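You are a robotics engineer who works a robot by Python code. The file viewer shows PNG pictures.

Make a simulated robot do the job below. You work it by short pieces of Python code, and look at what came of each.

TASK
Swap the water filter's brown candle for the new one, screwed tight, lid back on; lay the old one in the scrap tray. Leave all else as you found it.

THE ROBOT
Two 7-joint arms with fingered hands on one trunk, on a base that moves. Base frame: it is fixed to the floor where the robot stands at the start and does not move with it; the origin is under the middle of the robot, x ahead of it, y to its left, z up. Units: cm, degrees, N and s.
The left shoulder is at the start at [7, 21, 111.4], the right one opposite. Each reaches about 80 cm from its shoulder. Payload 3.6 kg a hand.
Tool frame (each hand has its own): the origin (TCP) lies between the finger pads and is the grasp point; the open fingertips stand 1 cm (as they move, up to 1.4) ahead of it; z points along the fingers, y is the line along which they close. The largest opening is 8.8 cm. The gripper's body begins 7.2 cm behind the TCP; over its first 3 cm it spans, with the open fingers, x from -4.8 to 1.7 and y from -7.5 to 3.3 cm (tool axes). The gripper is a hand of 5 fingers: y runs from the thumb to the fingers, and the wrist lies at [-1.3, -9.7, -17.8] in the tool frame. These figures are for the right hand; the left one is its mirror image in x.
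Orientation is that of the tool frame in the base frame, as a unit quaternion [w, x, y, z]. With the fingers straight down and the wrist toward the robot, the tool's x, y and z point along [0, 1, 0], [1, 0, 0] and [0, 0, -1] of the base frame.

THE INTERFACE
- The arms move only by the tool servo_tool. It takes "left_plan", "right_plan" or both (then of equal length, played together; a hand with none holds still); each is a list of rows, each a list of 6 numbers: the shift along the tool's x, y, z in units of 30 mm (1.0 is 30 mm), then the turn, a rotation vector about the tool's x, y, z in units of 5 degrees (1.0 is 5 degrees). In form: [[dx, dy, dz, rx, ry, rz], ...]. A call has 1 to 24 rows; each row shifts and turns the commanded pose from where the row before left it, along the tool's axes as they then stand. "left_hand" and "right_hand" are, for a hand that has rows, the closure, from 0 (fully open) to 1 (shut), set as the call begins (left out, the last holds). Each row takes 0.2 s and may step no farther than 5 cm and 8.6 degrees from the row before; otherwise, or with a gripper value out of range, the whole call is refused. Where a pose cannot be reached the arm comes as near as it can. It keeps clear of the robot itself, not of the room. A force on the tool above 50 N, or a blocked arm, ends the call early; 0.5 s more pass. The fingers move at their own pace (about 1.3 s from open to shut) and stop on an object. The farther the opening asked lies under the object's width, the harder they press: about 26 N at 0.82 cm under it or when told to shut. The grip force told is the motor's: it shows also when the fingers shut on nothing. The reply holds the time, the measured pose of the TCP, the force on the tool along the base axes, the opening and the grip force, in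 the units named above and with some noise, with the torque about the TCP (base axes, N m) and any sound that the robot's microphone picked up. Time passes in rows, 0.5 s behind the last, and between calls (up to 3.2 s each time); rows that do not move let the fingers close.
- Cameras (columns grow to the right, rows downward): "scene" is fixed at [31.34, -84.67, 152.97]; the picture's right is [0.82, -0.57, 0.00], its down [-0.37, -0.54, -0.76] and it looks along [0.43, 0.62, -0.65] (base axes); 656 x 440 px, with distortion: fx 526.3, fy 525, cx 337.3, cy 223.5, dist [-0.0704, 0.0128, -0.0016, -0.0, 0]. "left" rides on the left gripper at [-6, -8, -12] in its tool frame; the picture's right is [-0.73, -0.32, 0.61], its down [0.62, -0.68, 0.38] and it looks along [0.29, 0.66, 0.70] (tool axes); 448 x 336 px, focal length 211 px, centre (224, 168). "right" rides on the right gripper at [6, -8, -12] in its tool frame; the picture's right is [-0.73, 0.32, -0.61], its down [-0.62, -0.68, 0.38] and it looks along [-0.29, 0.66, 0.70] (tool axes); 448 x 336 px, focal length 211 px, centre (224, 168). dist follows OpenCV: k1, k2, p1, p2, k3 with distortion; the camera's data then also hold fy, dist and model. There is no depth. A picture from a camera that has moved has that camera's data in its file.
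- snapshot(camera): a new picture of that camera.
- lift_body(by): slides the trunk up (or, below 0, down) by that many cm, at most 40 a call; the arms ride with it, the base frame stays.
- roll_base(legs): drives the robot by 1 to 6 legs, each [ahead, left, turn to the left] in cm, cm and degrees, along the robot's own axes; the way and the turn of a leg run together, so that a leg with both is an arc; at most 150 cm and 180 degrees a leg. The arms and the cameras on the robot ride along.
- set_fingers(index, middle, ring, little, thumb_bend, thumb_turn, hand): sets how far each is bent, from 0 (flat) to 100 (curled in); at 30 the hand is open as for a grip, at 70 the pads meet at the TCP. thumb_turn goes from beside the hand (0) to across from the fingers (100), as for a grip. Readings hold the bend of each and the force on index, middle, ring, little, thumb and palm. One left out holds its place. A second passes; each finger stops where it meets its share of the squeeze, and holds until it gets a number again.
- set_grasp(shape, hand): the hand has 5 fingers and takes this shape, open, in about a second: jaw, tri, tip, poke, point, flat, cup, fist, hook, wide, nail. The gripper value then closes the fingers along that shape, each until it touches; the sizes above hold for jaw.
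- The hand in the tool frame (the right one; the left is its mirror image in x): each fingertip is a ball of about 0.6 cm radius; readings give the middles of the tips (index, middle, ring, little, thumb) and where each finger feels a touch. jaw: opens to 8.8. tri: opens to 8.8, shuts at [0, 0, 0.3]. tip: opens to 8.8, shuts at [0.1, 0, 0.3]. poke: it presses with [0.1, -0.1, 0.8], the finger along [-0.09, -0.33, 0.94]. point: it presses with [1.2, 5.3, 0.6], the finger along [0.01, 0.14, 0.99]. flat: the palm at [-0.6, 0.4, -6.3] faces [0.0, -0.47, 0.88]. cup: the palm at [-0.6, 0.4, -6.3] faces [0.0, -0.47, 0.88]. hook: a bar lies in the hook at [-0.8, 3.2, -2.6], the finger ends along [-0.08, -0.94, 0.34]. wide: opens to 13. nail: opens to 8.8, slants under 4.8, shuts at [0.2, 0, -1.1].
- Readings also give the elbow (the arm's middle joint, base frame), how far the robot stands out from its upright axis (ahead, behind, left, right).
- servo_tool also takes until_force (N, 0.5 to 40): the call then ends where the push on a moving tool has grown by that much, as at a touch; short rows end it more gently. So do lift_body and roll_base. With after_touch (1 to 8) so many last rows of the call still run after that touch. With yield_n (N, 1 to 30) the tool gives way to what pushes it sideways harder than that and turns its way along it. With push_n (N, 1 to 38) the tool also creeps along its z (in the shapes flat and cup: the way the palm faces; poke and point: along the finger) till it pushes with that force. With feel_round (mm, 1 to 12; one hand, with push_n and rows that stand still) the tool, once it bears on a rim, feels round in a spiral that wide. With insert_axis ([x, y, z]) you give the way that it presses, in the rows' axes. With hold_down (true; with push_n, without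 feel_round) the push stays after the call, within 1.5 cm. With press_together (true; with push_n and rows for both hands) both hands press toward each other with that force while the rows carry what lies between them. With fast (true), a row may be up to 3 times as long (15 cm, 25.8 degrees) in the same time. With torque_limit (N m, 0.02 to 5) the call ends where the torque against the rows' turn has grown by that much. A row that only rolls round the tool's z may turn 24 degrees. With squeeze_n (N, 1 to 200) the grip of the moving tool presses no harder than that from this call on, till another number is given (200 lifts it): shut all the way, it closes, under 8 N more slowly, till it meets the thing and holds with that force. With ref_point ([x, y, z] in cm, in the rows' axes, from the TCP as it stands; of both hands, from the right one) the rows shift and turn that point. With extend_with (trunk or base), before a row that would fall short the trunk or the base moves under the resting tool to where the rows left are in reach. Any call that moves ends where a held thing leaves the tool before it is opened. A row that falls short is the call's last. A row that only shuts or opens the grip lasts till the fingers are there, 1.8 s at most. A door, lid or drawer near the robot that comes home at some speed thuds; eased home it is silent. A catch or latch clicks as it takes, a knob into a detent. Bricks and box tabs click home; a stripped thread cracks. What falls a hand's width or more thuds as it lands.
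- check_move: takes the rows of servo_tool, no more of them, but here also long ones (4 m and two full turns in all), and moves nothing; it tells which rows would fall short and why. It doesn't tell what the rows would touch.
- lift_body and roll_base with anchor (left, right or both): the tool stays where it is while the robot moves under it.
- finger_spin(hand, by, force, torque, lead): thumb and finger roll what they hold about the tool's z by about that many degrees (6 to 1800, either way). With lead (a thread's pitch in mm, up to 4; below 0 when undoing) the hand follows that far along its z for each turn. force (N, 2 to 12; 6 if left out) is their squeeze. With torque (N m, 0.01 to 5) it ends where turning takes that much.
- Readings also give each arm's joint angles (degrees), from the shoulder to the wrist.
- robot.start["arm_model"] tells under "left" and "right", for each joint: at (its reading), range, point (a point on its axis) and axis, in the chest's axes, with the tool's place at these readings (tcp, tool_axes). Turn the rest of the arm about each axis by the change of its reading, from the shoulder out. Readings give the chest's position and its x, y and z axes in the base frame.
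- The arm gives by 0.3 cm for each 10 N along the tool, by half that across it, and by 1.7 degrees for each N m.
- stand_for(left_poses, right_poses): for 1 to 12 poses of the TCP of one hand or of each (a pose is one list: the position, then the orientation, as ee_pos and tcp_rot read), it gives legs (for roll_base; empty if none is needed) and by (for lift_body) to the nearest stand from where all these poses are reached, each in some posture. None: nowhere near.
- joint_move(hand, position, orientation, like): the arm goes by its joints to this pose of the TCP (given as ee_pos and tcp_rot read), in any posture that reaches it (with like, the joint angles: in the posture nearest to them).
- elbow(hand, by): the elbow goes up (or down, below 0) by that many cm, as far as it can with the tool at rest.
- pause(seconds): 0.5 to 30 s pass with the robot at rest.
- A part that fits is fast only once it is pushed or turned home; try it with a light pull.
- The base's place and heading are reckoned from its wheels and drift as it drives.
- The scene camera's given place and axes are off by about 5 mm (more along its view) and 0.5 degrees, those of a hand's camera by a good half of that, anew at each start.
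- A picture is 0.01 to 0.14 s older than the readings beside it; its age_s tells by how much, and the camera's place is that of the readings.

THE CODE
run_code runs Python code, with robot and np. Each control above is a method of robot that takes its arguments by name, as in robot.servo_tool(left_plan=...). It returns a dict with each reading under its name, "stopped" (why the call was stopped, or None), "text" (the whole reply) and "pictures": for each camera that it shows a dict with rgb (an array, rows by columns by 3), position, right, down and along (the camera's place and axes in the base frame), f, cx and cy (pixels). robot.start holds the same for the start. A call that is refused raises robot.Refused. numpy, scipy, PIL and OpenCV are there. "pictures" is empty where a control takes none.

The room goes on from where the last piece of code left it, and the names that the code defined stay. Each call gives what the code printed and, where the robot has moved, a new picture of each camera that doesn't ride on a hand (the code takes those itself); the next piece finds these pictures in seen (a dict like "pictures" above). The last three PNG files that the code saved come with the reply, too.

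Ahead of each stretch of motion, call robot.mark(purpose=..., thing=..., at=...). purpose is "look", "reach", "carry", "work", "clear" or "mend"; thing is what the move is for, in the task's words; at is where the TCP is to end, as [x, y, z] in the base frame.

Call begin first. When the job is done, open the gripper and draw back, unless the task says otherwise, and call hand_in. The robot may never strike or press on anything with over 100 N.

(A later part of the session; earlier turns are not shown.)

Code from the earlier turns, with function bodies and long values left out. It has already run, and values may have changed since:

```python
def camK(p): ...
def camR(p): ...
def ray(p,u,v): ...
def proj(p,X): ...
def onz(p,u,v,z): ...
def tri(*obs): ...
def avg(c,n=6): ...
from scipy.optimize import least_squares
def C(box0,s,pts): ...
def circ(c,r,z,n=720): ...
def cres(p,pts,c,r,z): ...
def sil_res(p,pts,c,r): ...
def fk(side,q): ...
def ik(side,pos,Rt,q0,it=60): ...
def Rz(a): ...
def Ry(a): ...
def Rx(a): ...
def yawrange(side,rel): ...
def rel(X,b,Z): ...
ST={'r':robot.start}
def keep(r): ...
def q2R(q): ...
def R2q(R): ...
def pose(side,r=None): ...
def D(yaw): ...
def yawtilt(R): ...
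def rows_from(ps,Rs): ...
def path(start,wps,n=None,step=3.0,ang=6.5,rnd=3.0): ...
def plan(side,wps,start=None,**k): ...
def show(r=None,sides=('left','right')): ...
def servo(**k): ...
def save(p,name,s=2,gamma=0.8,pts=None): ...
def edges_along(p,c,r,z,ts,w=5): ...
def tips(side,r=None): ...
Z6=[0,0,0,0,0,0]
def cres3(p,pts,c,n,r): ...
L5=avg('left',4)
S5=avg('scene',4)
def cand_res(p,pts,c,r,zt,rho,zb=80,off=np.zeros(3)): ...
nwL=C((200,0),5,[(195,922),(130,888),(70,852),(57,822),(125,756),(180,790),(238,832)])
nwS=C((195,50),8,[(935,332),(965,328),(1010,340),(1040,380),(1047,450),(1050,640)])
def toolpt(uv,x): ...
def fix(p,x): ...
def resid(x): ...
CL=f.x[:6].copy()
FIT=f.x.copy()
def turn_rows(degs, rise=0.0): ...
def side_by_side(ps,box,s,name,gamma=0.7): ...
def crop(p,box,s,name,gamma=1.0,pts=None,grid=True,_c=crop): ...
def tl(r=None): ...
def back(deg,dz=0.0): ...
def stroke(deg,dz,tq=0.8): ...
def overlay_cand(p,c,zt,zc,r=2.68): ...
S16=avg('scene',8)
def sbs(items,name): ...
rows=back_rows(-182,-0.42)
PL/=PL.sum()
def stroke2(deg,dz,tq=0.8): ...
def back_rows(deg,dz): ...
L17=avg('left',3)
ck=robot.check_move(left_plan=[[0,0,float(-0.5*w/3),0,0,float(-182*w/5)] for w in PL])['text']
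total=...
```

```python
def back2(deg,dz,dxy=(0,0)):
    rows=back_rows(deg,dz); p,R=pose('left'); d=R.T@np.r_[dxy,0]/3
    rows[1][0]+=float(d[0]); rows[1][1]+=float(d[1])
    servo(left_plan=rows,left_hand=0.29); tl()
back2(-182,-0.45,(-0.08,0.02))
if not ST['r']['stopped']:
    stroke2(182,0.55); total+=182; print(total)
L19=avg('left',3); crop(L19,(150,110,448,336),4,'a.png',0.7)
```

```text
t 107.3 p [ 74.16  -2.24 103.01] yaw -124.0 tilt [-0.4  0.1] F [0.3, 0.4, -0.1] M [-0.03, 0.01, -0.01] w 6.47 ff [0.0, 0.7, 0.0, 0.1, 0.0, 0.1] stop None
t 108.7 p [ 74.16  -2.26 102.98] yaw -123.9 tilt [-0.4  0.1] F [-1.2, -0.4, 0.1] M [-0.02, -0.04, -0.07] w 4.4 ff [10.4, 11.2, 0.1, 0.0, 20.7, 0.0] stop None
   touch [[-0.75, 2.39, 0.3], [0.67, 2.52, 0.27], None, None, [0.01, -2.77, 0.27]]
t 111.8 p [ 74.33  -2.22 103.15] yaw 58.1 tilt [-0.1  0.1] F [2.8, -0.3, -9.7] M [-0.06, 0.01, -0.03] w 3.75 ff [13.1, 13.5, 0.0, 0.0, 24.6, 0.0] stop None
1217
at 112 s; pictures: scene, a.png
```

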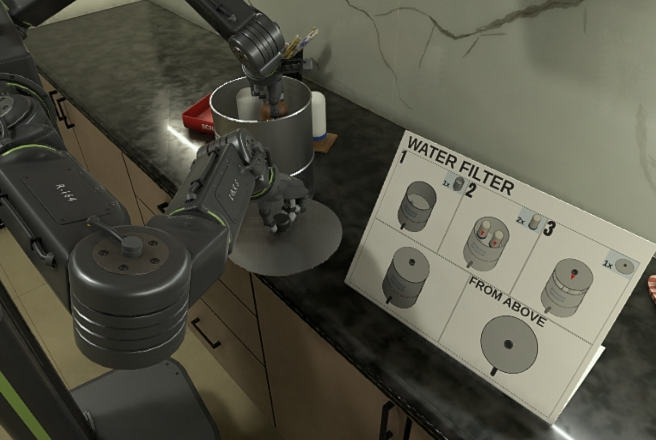

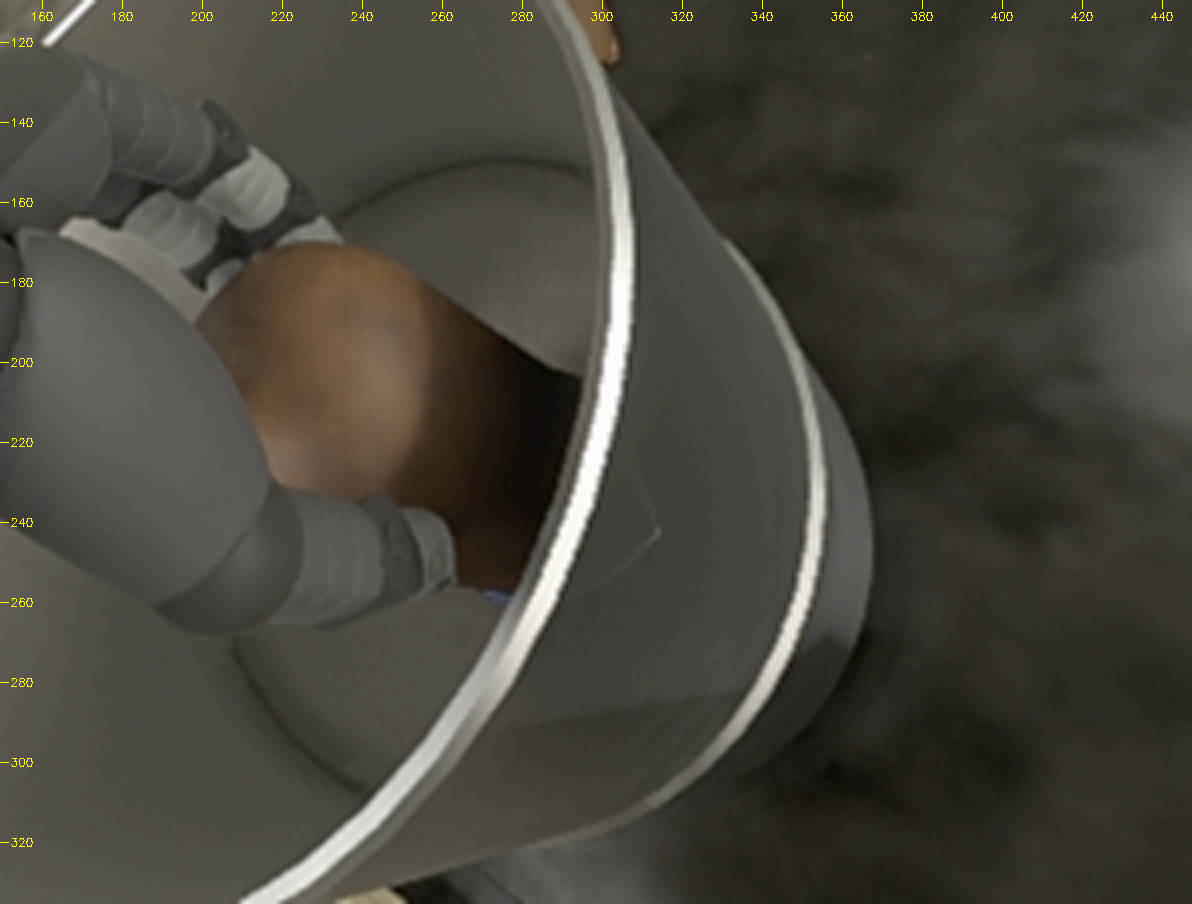

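```python
def back2(deg,dz,dxy=(0,0),hand=0.325):
    rows=back_rows(deg,dz); p,R=pose('left'); d=R.T@np.r_[dxy,0]/3
    rows[1][0]+=float(d[0]); rows[1][1]+=float(d[1])
    servo(left_plan=rows,left_hand=hand); tl()
for i in range(2):
    back2(-182,-0.45,(0.04,0.03) if i==0 else (0,0))
    if ST['r']['stopped']: break
    stroke2(182,0.55); total+=182
    if ST['r']['stopped'] or ST['r']['left_force'][2]>-4.8: break
print(total)
S20=avg('scene',8); sbs([(S16,(245,85,300,125),13,0.6,None),(S20,(245,85,300,125),13,0.6,None)],'a.png')
```

```text
t 116.9 p [ 74.05  -2.29 103.06] yaw -124.3 tilt [-0.1  0. ] F [0.0, -0.1, -0.1] M [0.02, -0.03, 0.0] w 5.98 ff [0.1, 0.0, 0.0, 0.0, 0.0, 0.1] stop None
t 118.2 p [ 74.14  -2.25 102.94] yaw -124.1 tilt [-0.1  0. ] F [0.6, 1.4, -0.1] M [0.06, -0.05, -0.05] w 4.32 ff [11.9, 12.1, 0.1, 0.0, 25.1, 0.1] stop None
   touch [[-0.59, 2.61, 0.31], [0.68, 2.57, 0.27], None, None, [0.02, -2.6, 0.3]]
t 121.3 p [ 74.39  -2.11 103.33] yaw 58.3 tilt [-0.2 -0.2] F [1.0, -1.5, -9.2] M [0.04, 0.01, 0.02] w 3.77 ff [11.6, 13.3, 0.0, 0.0, 25.3, 0.0] stop None
t 126.5 p [ 74.19  -2.17 102.98] yaw -123.8 tilt [-0.2 -0.3] F [0.6, -0.5, 0.0] M [0.01, 0.0, 0.01] w 6.02 ff [0.1, 0.1, 0.0, 0.0, 0.1, 0.0] stop None
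t 127.9 p [ 74.17  -2.14 103.01] yaw -123.7 tilt [-0.1 -0.1] F [-0.5, 0.1, 0.1] M [0.08, -0.02, 0.01] w 4.03 ff [12.1, 12.6, 0.0, 0.1, 25.1, 0.0] stop None
   touch [[-0.77, 2.52, 0.23], [0.7, 2.54, 0.29], None, None, [-0.03, -2.6, 0.3]]
t 130.9 p [ 74.25  -2.13 103.55] yaw 58.0 tilt [-0.2 -0.2] F [-0.1, 1.5, -2.0] M [-0.01, 0.0, -0.02] w 3.82 ff [12.2, 13.8, 0.1, 0.0, 25.4, 0.0] stop None
1581
at 131 s; pictures: scene, a.png
```

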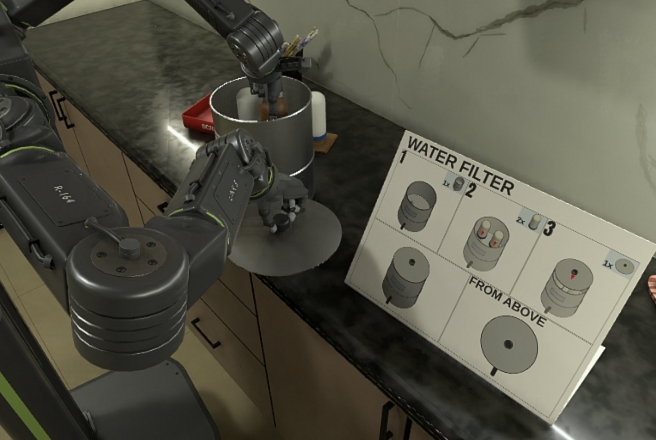

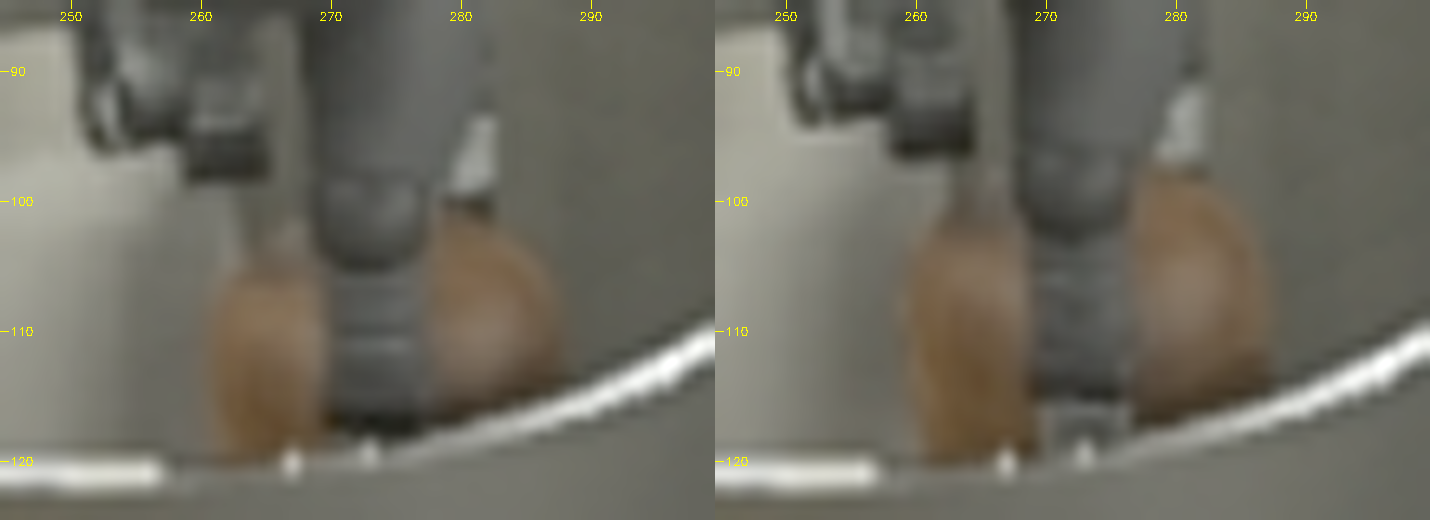

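```python
PFREE=pose('left'); p0=PFREE[0]
robot.mark(purpose='carry',thing='brown candle',at=[p0[0],p0[1],120.0])
servo(left_plan=[[0,0,-d/3,0,0,0] for d in [.4,.6,.7,.8]],until_force=7); tl()
if not ST['r']['stopped']:
    lp=plan('left',[([74.25,-2.15,112],D(44)),([74.25,-2.15,120],D(34))],n=8)
    print(robot.check_move(left_plan=lp)['text'])
    servo(left_plan=lp); tl()
L21=avg('left',5);S21=avg('scene',6); r21=ST['r']; print(r21['left_touch'])
crop(L21,(180,130,420,336),5,'a.png',0.6); crop(S21,(215,0,325,130),8,'b.png',0.7)
```

```text
t 132.6 p [ 74.23  -2.22 106.05] yaw 57.7 tilt [-0.2  0.2] F [0.9, 0.2, -3.1] M [-0.02, -0.02, 0.0] w 3.82 ff [12.3, 14.0, 0.0, 0.0, 25.5, 0.0] stop None
every row is in reach
left fingertips at the last pose, as now bent (base frame): [[77.0, -1.2, 119.8], [76.2, 0.1, 119.8], [72.5, -0.7, 125.5], [71.9, 0.1, 126.0], [71.7, -3.8, 119.8]]
t 134.8 p [ 74.37  -2.09 119.9 ] yaw 34.6 tilt [0. 0.] F [-0.9, -0.2, -2.0] M [0.03, 0.03, -0.01] w 3.81 ff [12.6, 13.0, 0.1, 0.1, 25.0, 0.0] stop None
[[-0.72, 2.47, 0.45], [0.73, 2.55, 0.38], None, None, [0.08, -2.68, 0.33]]
at 135 s; pictures: scene, a.png, b.png
```

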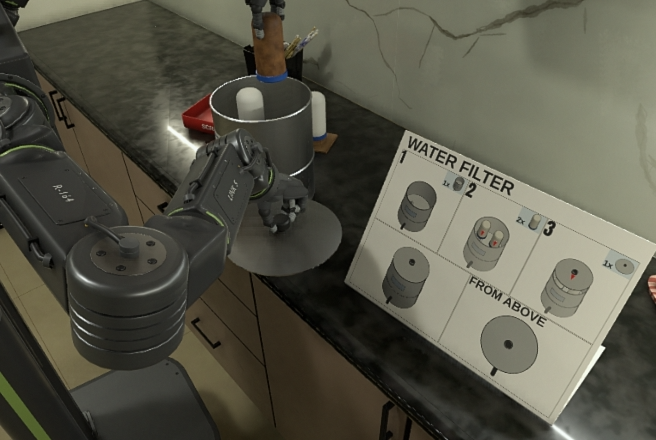

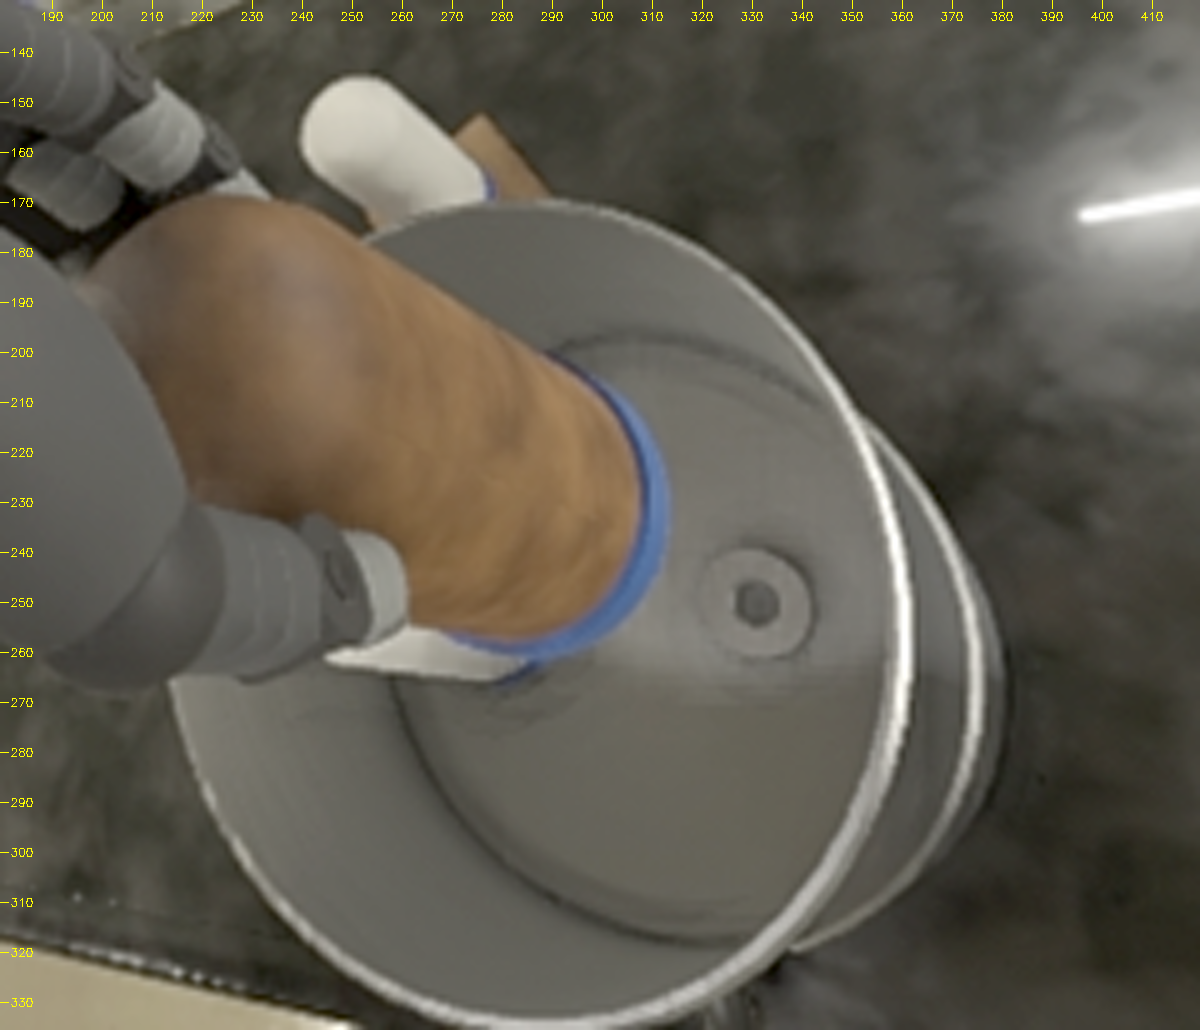

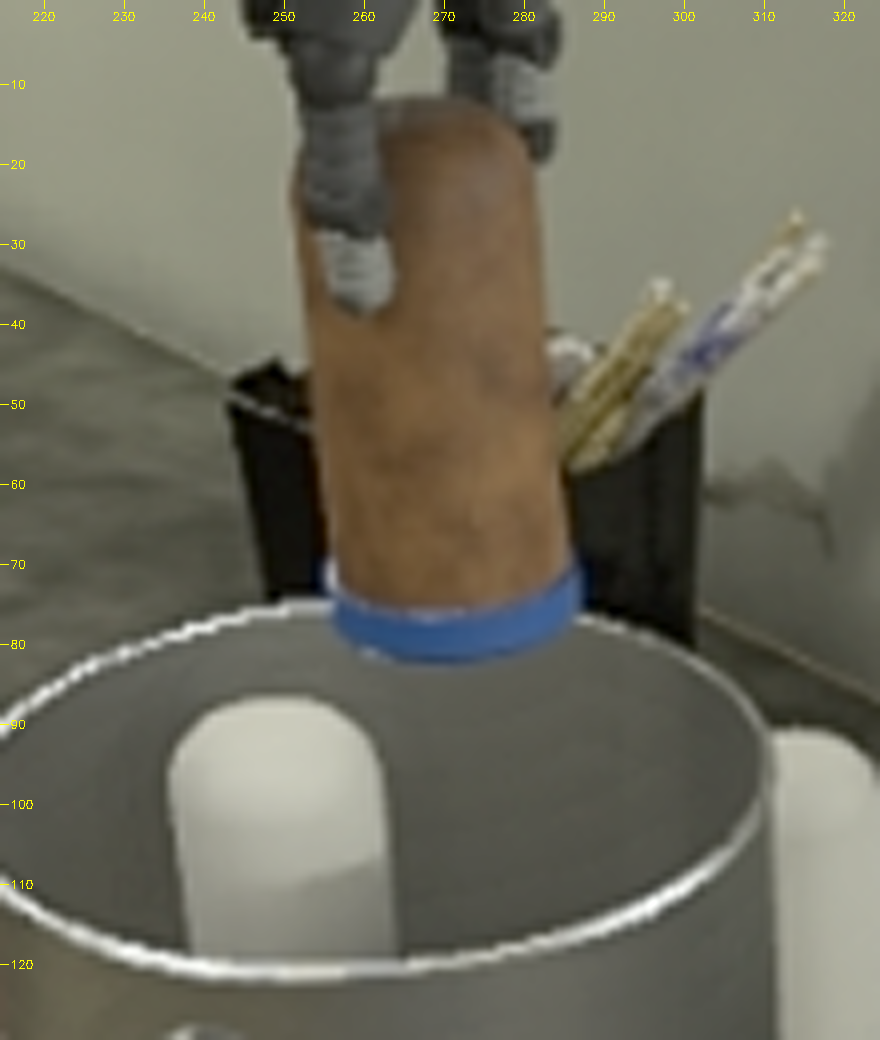

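```python
l21=fix(L21,CL)
for z in [92.8,93.2]: print('socket',onz(l21,330.9,250.1,z))
TC=np.array([80.2,37.05]); uh=119.6; U=np.array([np.cos(np.radians(uh)),np.sin(np.radians(uh)),0]); V=np.array([U[1],-U[0],0])
def rect(z,a=9.85,b=6.8):
    s=np.linspace(-1,1,15); c=np.r_[TC,z]
    return np.vstack([c+np.outer(s*a,U)+k*b*V for k in(-1,1)]+[c+np.outer(s*b,V)+k*a*U for k in(-1,1)])
l5=fix(L5,CL); crop(l5,(190,210,310,336),6,'a.png',0.7,pts=proj(l5,rect(84.3)))
save(l21,'b.png',pts=proj(l21,rect(84.3)))
def HT(phi): return D(uh-90)@Ry(-phi)
print(HT(55)[:,2],-U)
def tcp_for(u,z,phi): return np.r_[TC,z]+u*U-0.35*HT(phi)[:,2]
wps=[([75.3,17,119.9],D(32)@Ry(-6)),(tcp_for(-1.2,103,48),HT(48)),(tcp_for(-1.24,90,55),HT(55))]
lp=plan('left',wps,rnd=6,step=3.4,ang=6); print(len(lp)); print(robot.check_move(left_plan=lp)['text'])
ps,Rs=path(pose('left'),wps,rnd=6,step=3.4,ang=6)
for p,R in zip(ps,Rs): b=p+10.2*R[:,2]; print(p,b,round(np.linalg.norm(b[:2]-[73.8,2.4]),1))
```

```text
socket [74.1  -2.55 92.8 ]
socket [74.07 -2.64 93.2 ]
[ 0.4  -0.71 -0.57] [ 0.49 -0.87 -0.  ]
20
every row is in reach
left fingertips at the last pose, as now bent (base frame): [[83.5, 36.8, 90.6], [83.2, 37.6, 89.5], [77.6, 40.9, 91.7], [77.1, 41.6, 91.1], [78.2, 34.4, 90.1]]
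[ 74.37  -2.09 119.9 ] [ 74.37  -2.09 109.7 ] 4.5
[ 74.44  -0.66 119.9 ] [ 74.48  -0.73 109.7 ] 3.2
[ 74.57   2.04 119.9 ] [ 74.7    1.84 109.7 ] 1.1
[ 74.73   5.21 119.9 ] [ 74.95   4.87 109.71] 2.7
[ 74.88   8.38 119.9 ] [ 75.2    7.89 109.72] 5.7
[ 75.04  11.55 119.87] [ 75.45  10.9  109.7 ] 8.7
[ 75.3   14.55 119.45] [ 75.8   13.75 109.29] 11.5
[ 75.68  17.35 118.53] [ 76.38  16.23 108.42] 14.1
[ 76.18  19.96 117.13] [ 77.33  18.05 107.17] 16.0
[ 76.8   22.37 115.25] [ 78.39  19.7  105.53] 17.9
[ 77.45  24.72 113.21] [ 79.47  21.31 103.81] 19.7
[ 78.11  27.07 111.17] [ 80.53  22.94 102.17] 21.6
[ 78.76  29.42 109.14] [ 81.56  24.6  100.59] 23.5
[ 79.42  31.77 107.1 ] [82.57 26.3  99.09] 25.5
[ 79.97  33.73 104.87] [83.44 27.65 97.46] 27.0
[ 80.36  35.13 102.38] [84.11 28.52 95.57] 28.1
[80.59 35.97 99.61] [84.45 29.19 93.03] 28.8
[80.67 36.23 96.56] [84.62 29.28 90.22] 29.0
[80.67 36.22 93.38] [84.71 29.11 87.28] 28.9
[80.67 36.22 91.15] [84.77 29.   85.23] 28.8
[80.67 36.22 90.2 ] [84.8  28.96 84.35] 28.7
at 135 s; pictures: scene, a.png, b.png
```

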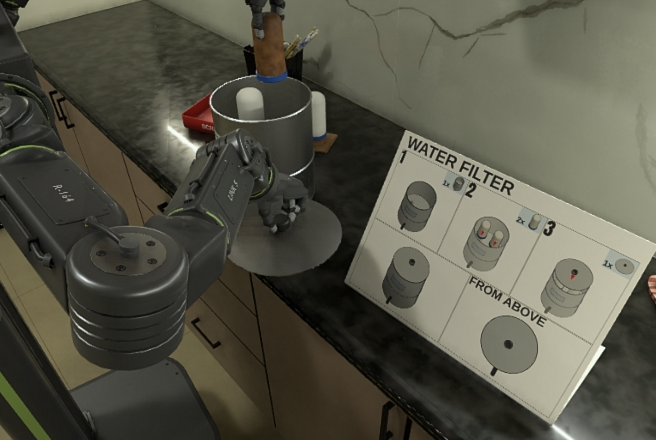

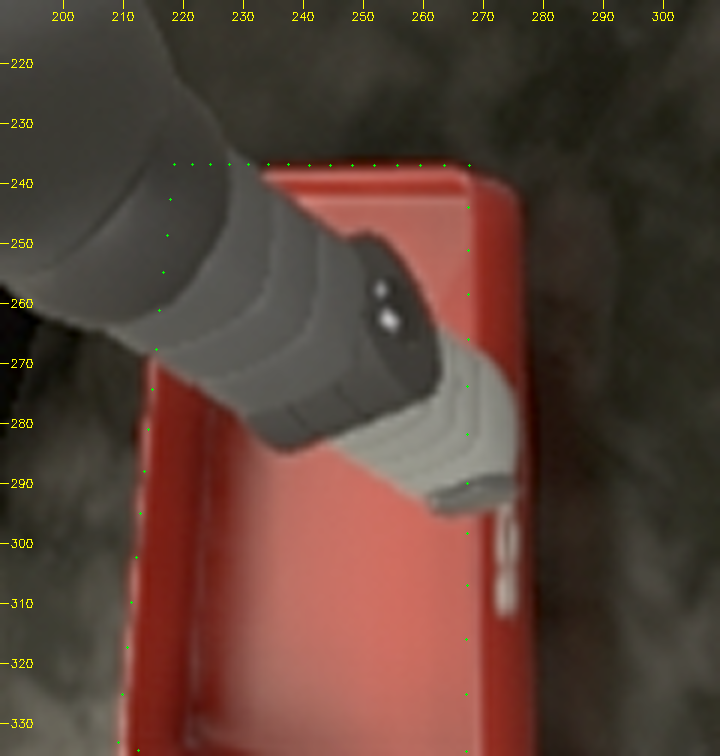

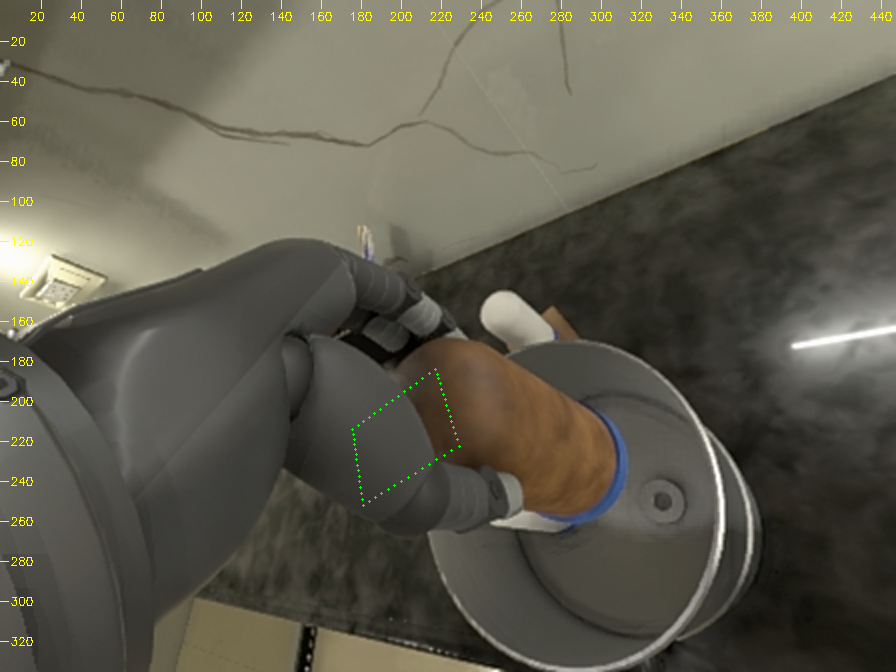

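```python
wps=[([75.3,17,119.9],D(32)@Ry(-6)),(tcp_for(-0.2,103,48),HT(48)),(tcp_for(-0.2,90,55),HT(55))]
robot.mark(purpose='carry',thing='brown candle into the scrap tray',at=tcp_for(3.0,83.3,28).tolist())
servo(left_plan=plan('left',wps,rnd=6,step=3.4,ang=6)); show(sides=['left'])
L22=avg('left',4); l22=fix(L22,CL); r22=ST['r']; print(r22['left_touch'])
pc,Rc=pose('left'); 
ring=lambda p,R,zz,r:(circ([0,0],r,zz,40))@R.T+p
save(l22,'a.png',s=3,pts=proj(l22,np.vstack([rect(84.3),ring(pc,Rc,8.2,2.68)])))
```

```text
t 139.8 stopped: None base [23.11, 1.1, -0.4] chest [23.0, 1.13, 121.1]
  left [80.29 37.04 90.25] (np.float64(29.3), array([ 23., -41.])) F [-0.3, -0.4, -1.3] M [0.05, -0.01, 0.02] w 3.78 gf 25.7 ff [12.3, 14.0, 0.0, 0.0, 25.4, 0.0] q [47.1, 73.2, -76.4, 88.9, 34.7, 0.8, 109.9] elb [38.66, 50.59, 113.52]
  >> left joints allow a turn about the tool's z of: [80.0, -120.0]
[[-0.62, 2.48, 0.31], [0.67, 2.58, 0.4], None, None, [0.1, -2.69, 0.11]]
at 140 s; pictures: scene, a.png
```

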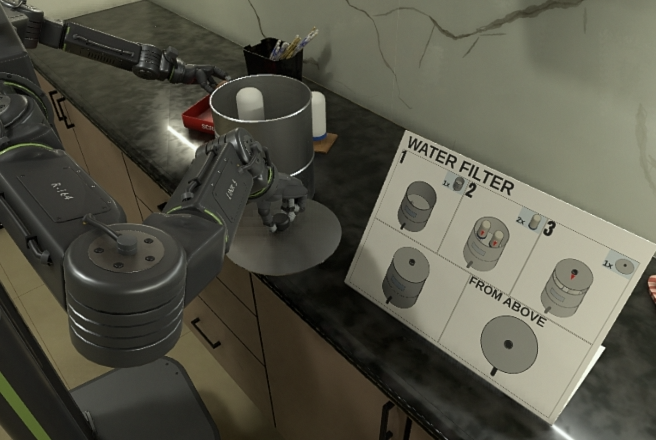

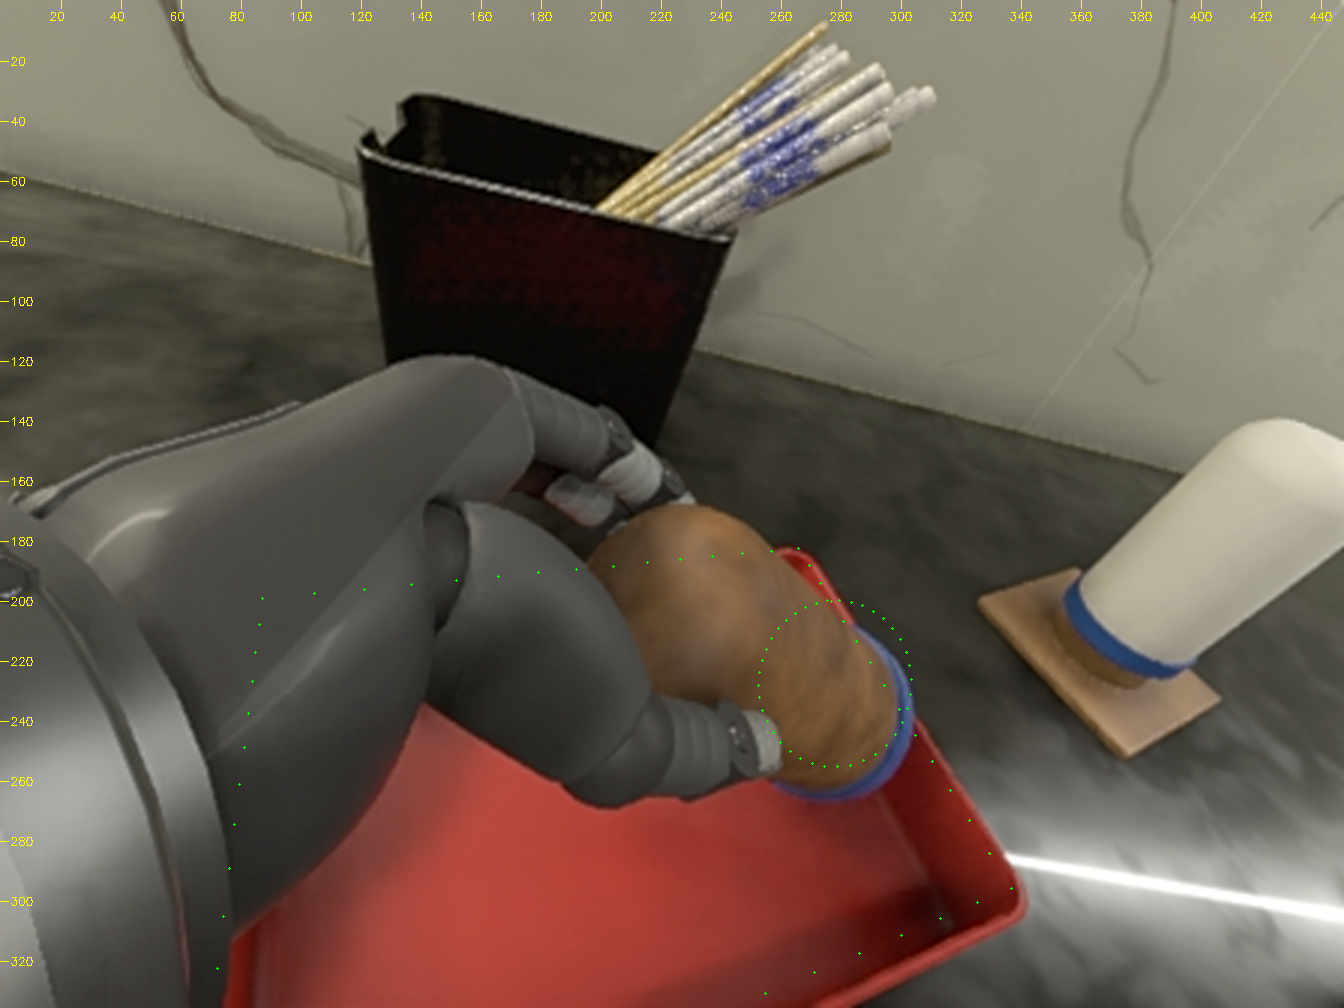

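```python
def wrows(side,deltas):
    p,R=pose(side); return [[float(x) for x in R.T@np.array(d,float)/3]+[0,0,0] for d in deltas]
servo(left_plan=wrows('left',[[0,0,-0.3]]*11),until_force=2.5); tl(); print(ST['r']['left_touch'])
L23=avg('left',4); l23=fix(L23,CL); pc,Rc=pose('left')
crop(l23,(150,110,448,336),4,'a.png',0.7,pts=proj(l23,np.vstack([rect(84.3),ring(pc,Rc,8.2,2.68)])))
```

```text
t 141.6 p [80.23 37.14 88.95] yaw 29.3 tilt [ 23. -41.] F [0.1, 0.0, -1.8] M [-0.02, -0.05, -0.02] w 3.78 ff [12.0, 14.7, 0.0, 0.0, 25.7, 0.0] stop stopped in row 7 (left hand): the force on the tool changed by as much as was asked; the commanded pose now lies on the row's line, as far along as the tool got
  >> stopped in row 7 (left hand): the force on the tool changed by as much as was asked; the commanded pose now lies on the row's line, as far along as the tool got
[[-0.75, 2.52, 0.38], [0.62, 2.6, 0.4], None, None, [0.11, -2.68, 0.29]]
at 142 s; pictures: scene, a.png
```

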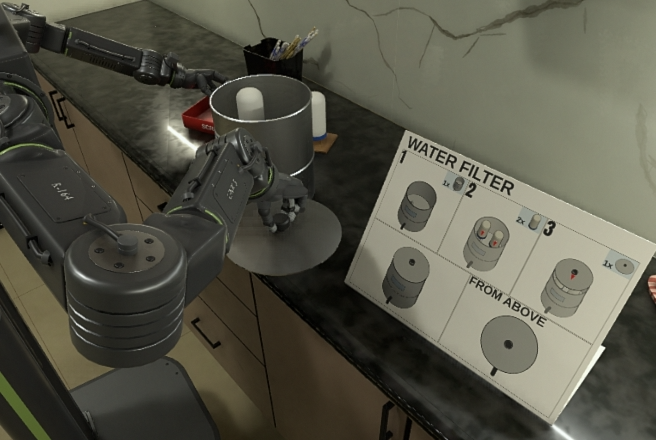

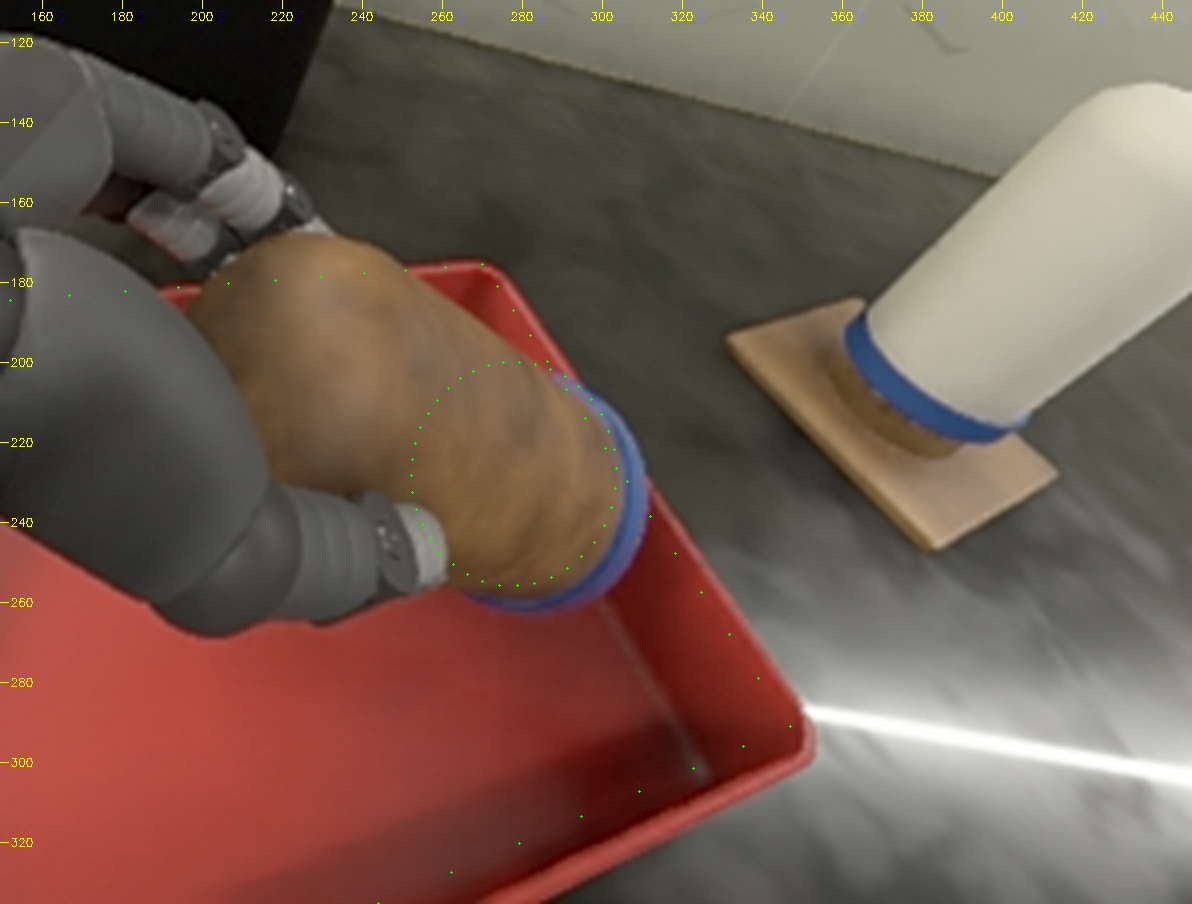

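```python
pc,Rc=pose('left'); piv=pc+0.35*Rc[:,2]; Lp=9.36; a0=np.radians(35.2); E=piv-Lp*np.sin(a0)*U-np.array([0,0,Lp*np.cos(a0)])
n=11; ps=[pc];Rs=[Rc]
for k in range(1,n+1):
    s=k/n; a=np.radians(35.2+s*(75-35.2)); R=Rc@Ry(27*s)
    pv=E+Lp*np.sin(a)*U+np.array([0,0,Lp*np.cos(a)])-0.2*s*U
    ps.append(pv-0.35*R[:,2]);Rs.append(R)
print(ps[-1],(ps[-1][:2]-TC)@U[:2],Rs[-1][:,2])
servo(left_plan=rows_from(np.array(ps),Rs),until_force=6,squeeze_n=14,left_hand=1.0); tl(); print(ST['r']['left_touch'])
L24=avg('left',4); l24=fix(L24,CL); S24=avg('scene',4)
crop(l24,(120,110,448,336),4,'a.png',0.7); crop(S24,(140,40,260,150),8,'b.png',0.7)
```

```text
[78.59 40.03 83.83] 3.3870788723923964 [ 0.23 -0.41 -0.88]
t 145.0 p [78.74 39.97 84.5 ] yaw 29.2 tilt [ 13.9 -25. ] F [0.4, 1.7, 1.8] M [-0.08, -0.1, 0.06] w 4.31 ff [8.2, 7.8, 0.1, 0.0, 14.3, 0.1] stop stopped in row 11 (left hand): the force on the tool changed by as much as was asked; the commanded pose now lies on the row's line, as far along as the tool got
  >> stopped in row 11 (left hand): the force on the tool changed by as much as was asked; the commanded pose now lies on the row's line, as far along as the tool got
[[-0.65, 2.48, 0.41], [0.69, 2.52, 0.43], None, None, [0.07, -2.68, 0.24]]
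at 145 s; pictures: scene, a.png, b.png
```

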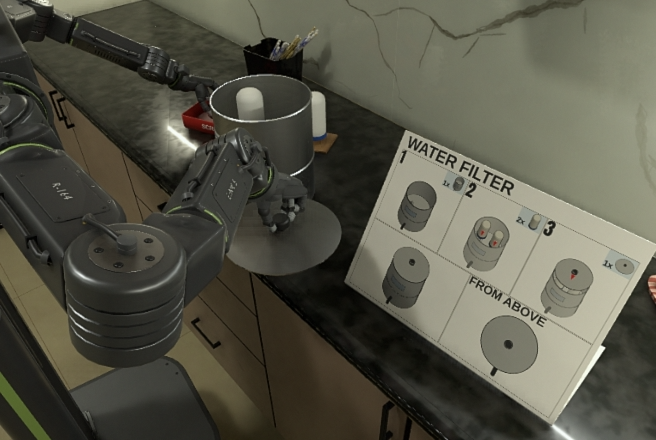

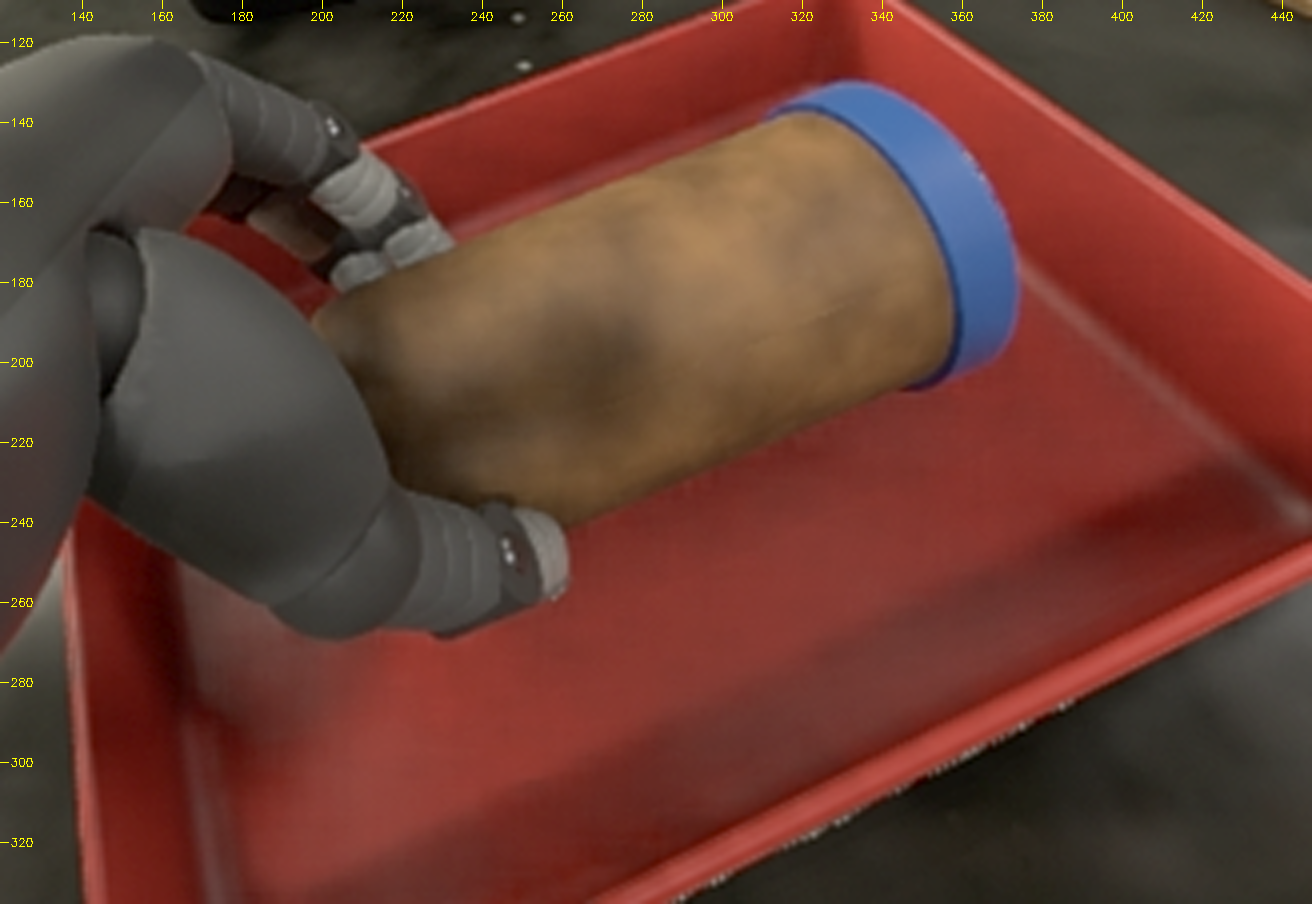

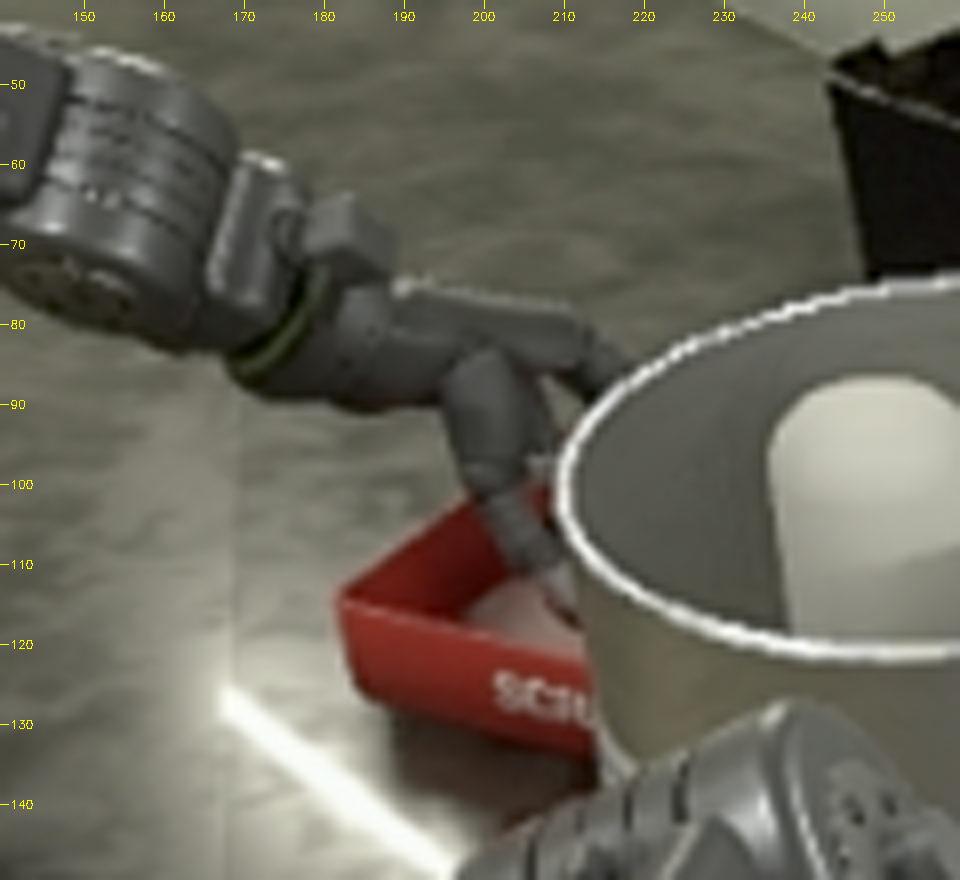

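```python
nw22=C((0,0),3,[(1085,570),(1150,503),(1240,431),(1280,419),(1330,432),(1200,657),(1340,553)])
nw23=C((150,110),4,[(870,308),(960,217),(1100,97),(1150,82),(1185,90),(1035,408),(1190,297)])
nw21=C((180,130),5,[(302,135),(312,100),(360,76),(400,88),(480,165),(320,175),(365,208)])
s5=dict(S5); s5['position']=S5['position']+FIT[18:21]
obs=[(l22,nw22),(l23,nw23),(l21,nw21),(l5,nwL),(s5,nwS)]
def rs(x): return np.concatenate([cand_res(p,pts,x[:2],2.68,x[2],1.5) for p,pts in obs])
f=least_squares(rs,[93.8,14.5,94.7],diff_step=1e-5); print(f.x); print(f.fun)
NW=f.x.copy()
for yaw in (-10,0,10):
    wps=[([78.2,40.9,92],HT(24)),([88,24,102],D(yaw+8)),([NW[0],NW[1],99.5],D(yaw))]
    lp=plan('left',wps,rnd=4); print(yaw,len(lp),robot.check_move(left_plan=lp)['text'])
    print(robot.check_move(left_plan=rows_from(np.array([pose('left')[0],[NW[0],NW[1],99.5],[NW[0],NW[1],92.5]]),[pose('left')[1],D(yaw),D(yaw)]))['text'])
```

```text
[93.99 14.83 94.43]
[ 0.08  0.14 -0.25 -0.06  0.05  0.27  0.24 -0.08 -0.02 -0.25 -0.05 -0.05  0.12  0.18 -0.02  0.16  0.14  0.41  0.23 -0.02  0.02  0.13  0.28  0.26  0.12 -0.21
 -0.15 -0.17 -0.02  0.05  0.05 -0.04  0.07  0.06]
-10 16 every row is in reach
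left fingertips at the last pose, as now bent (base frame): [[96.6, 13.6, 99.2], [96.9, 14.9, 99.1], [93.9, 16.9, 105.0], [94.0, 17.9, 105.4], [90.9, 15.3, 99.3]]
every row is in reach
left fingertips at the last pose, as now bent (base frame): [[96.6, 13.6, 92.2], [96.9, 14.9, 92.1], [93.9, 16.9, 98.0], [94.0, 17.9, 98.4], [90.9, 15.3, 92.3]]
0 16 every row is in reach
left fingertips at the last pose, as now bent (base frame): [[96.7, 14.0, 99.2], [96.8, 15.4, 99.1], [93.5, 16.8, 105.0], [93.4, 17.8, 105.4], [90.8, 14.7, 99.3]]
every row is in reach
left fingertips at the last pose, as now bent (base frame): [[96.7, 14.0, 92.2], [96.8, 15.4, 92.1], [93.5, 16.8, 98.0], [93.4, 17.8, 98.4], [90.8, 14.7, 92.3]]
10 16 every row is in reach
left fingertips at the last pose, as now bent (base frame): [[96.8, 14.5, 99.2], [96.7, 15.9, 99.1], [93.2, 16.7, 105.0], [92.9, 17.7, 105.4], [90.9, 14.2, 99.3]]
every row is in reach
left fingertips at the last pose, as now bent (base frame): [[96.8, 14.5, 92.2], [96.7, 15.9, 92.1], [93.2, 16.7, 98.0], [92.9, 17.7, 98.4], [90.9, 14.2, 92.3]]
at 145 s; pictures: scene
```

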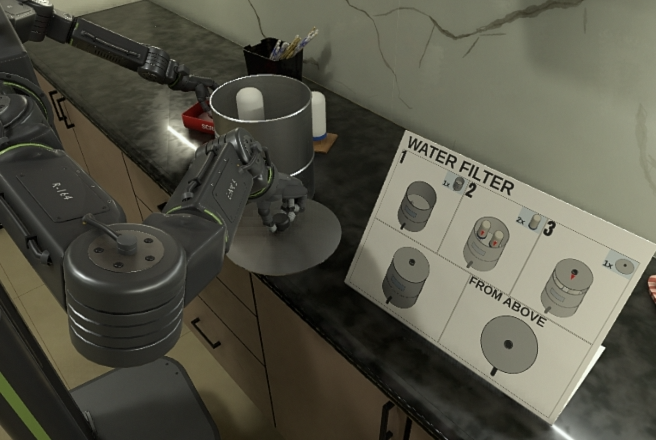

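```python
pc,Rc=pose('left')
wps=[(pc+[-0.5,0.9,8],HT(24)),([87,26,102.5],D(-5)),([NW[0],NW[1],101.5],D(-35)),([NW[0],NW[1],98.5],D(-35))]
lp=plan('left',wps,rnd=3.5); ck=robot.check_move(left_plan=lp)['text']; print(len(lp),ck)
print(robot.check_move(left_plan=rows_from(np.array([pc,[NW[0],NW[1],99.5],[NW[0],NW[1],92.5]]),[Rc,D(-35),D(-35)]))['text'])
if ck.startswith('every'):
    robot.mark(purpose='clear',thing='brown candle',at=(pc+[-0.5,0.9,8]).tolist())
    servo(left_plan=[Z6],left_hand=0.25,squeeze_n=200); tl()
    L25=avg('left',2)
    robot.mark(purpose='reach',thing='new candle',at=[NW[0],NW[1],92.6])
    servo(left_plan=lp); show(sides=['left'])
    L26=avg('left',5); l26=fix(L26,CL); R26=avg('right',2)
    crop(L25,(120,110,448,336),3,'b.png',0.7)
    crop(l26,(185,140,345,300),7,'a.png',0.8,pts=overlay_cand(L26,NW[:2],94.6,84.4))
```

```text
17 every row is in reach
left fingertips at the last pose, as now bent (base frame): [[95.8, 12.6, 98.2], [96.7, 13.7, 98.1], [94.8, 16.7, 104.0], [95.3, 17.6, 104.4], [91.4, 16.5, 98.3]]
every row is in reach
left fingertips at the last pose, as now bent (base frame): [[95.8, 12.5, 92.2], [96.7, 13.6, 92.1], [94.8, 16.7, 98.0], [95.3, 17.6, 98.4], [91.4, 16.5, 92.3]]
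t 147.4 p [78.59 39.75 84.34] yaw 29.2 tilt [ 13.9 -24.8] F [-0.1, 0.1, -0.4] M [0.04, -0.01, 0.01] w 6.61 ff [0.0, 0.0, 0.1, 0.0, 0.1, 0.0] stop None
t 152.1 stopped: None base [23.11, 1.1, -0.4] chest [23.23, 0.9, 120.15]
  left [93.84 14.64 98.41] (np.float64(-34.8), array([0.2, 0.2])) F [-0.1, 0.4, -0.5] M [0.02, 0.0, -0.01] w 6.61 gf 0.1 ff [0.2, 0.0, 0.1, 0.0, 0.0, 0.0] q [85.8, 24.3, -88.8, 51.0, 93.4, -50.4, -10.3] elb [58.74, 31.9, 117.72]
  >> left joints allow a turn about the tool's z of: [20.0, -90.0]
at 152 s; pictures: scene, b.png, a.png
```

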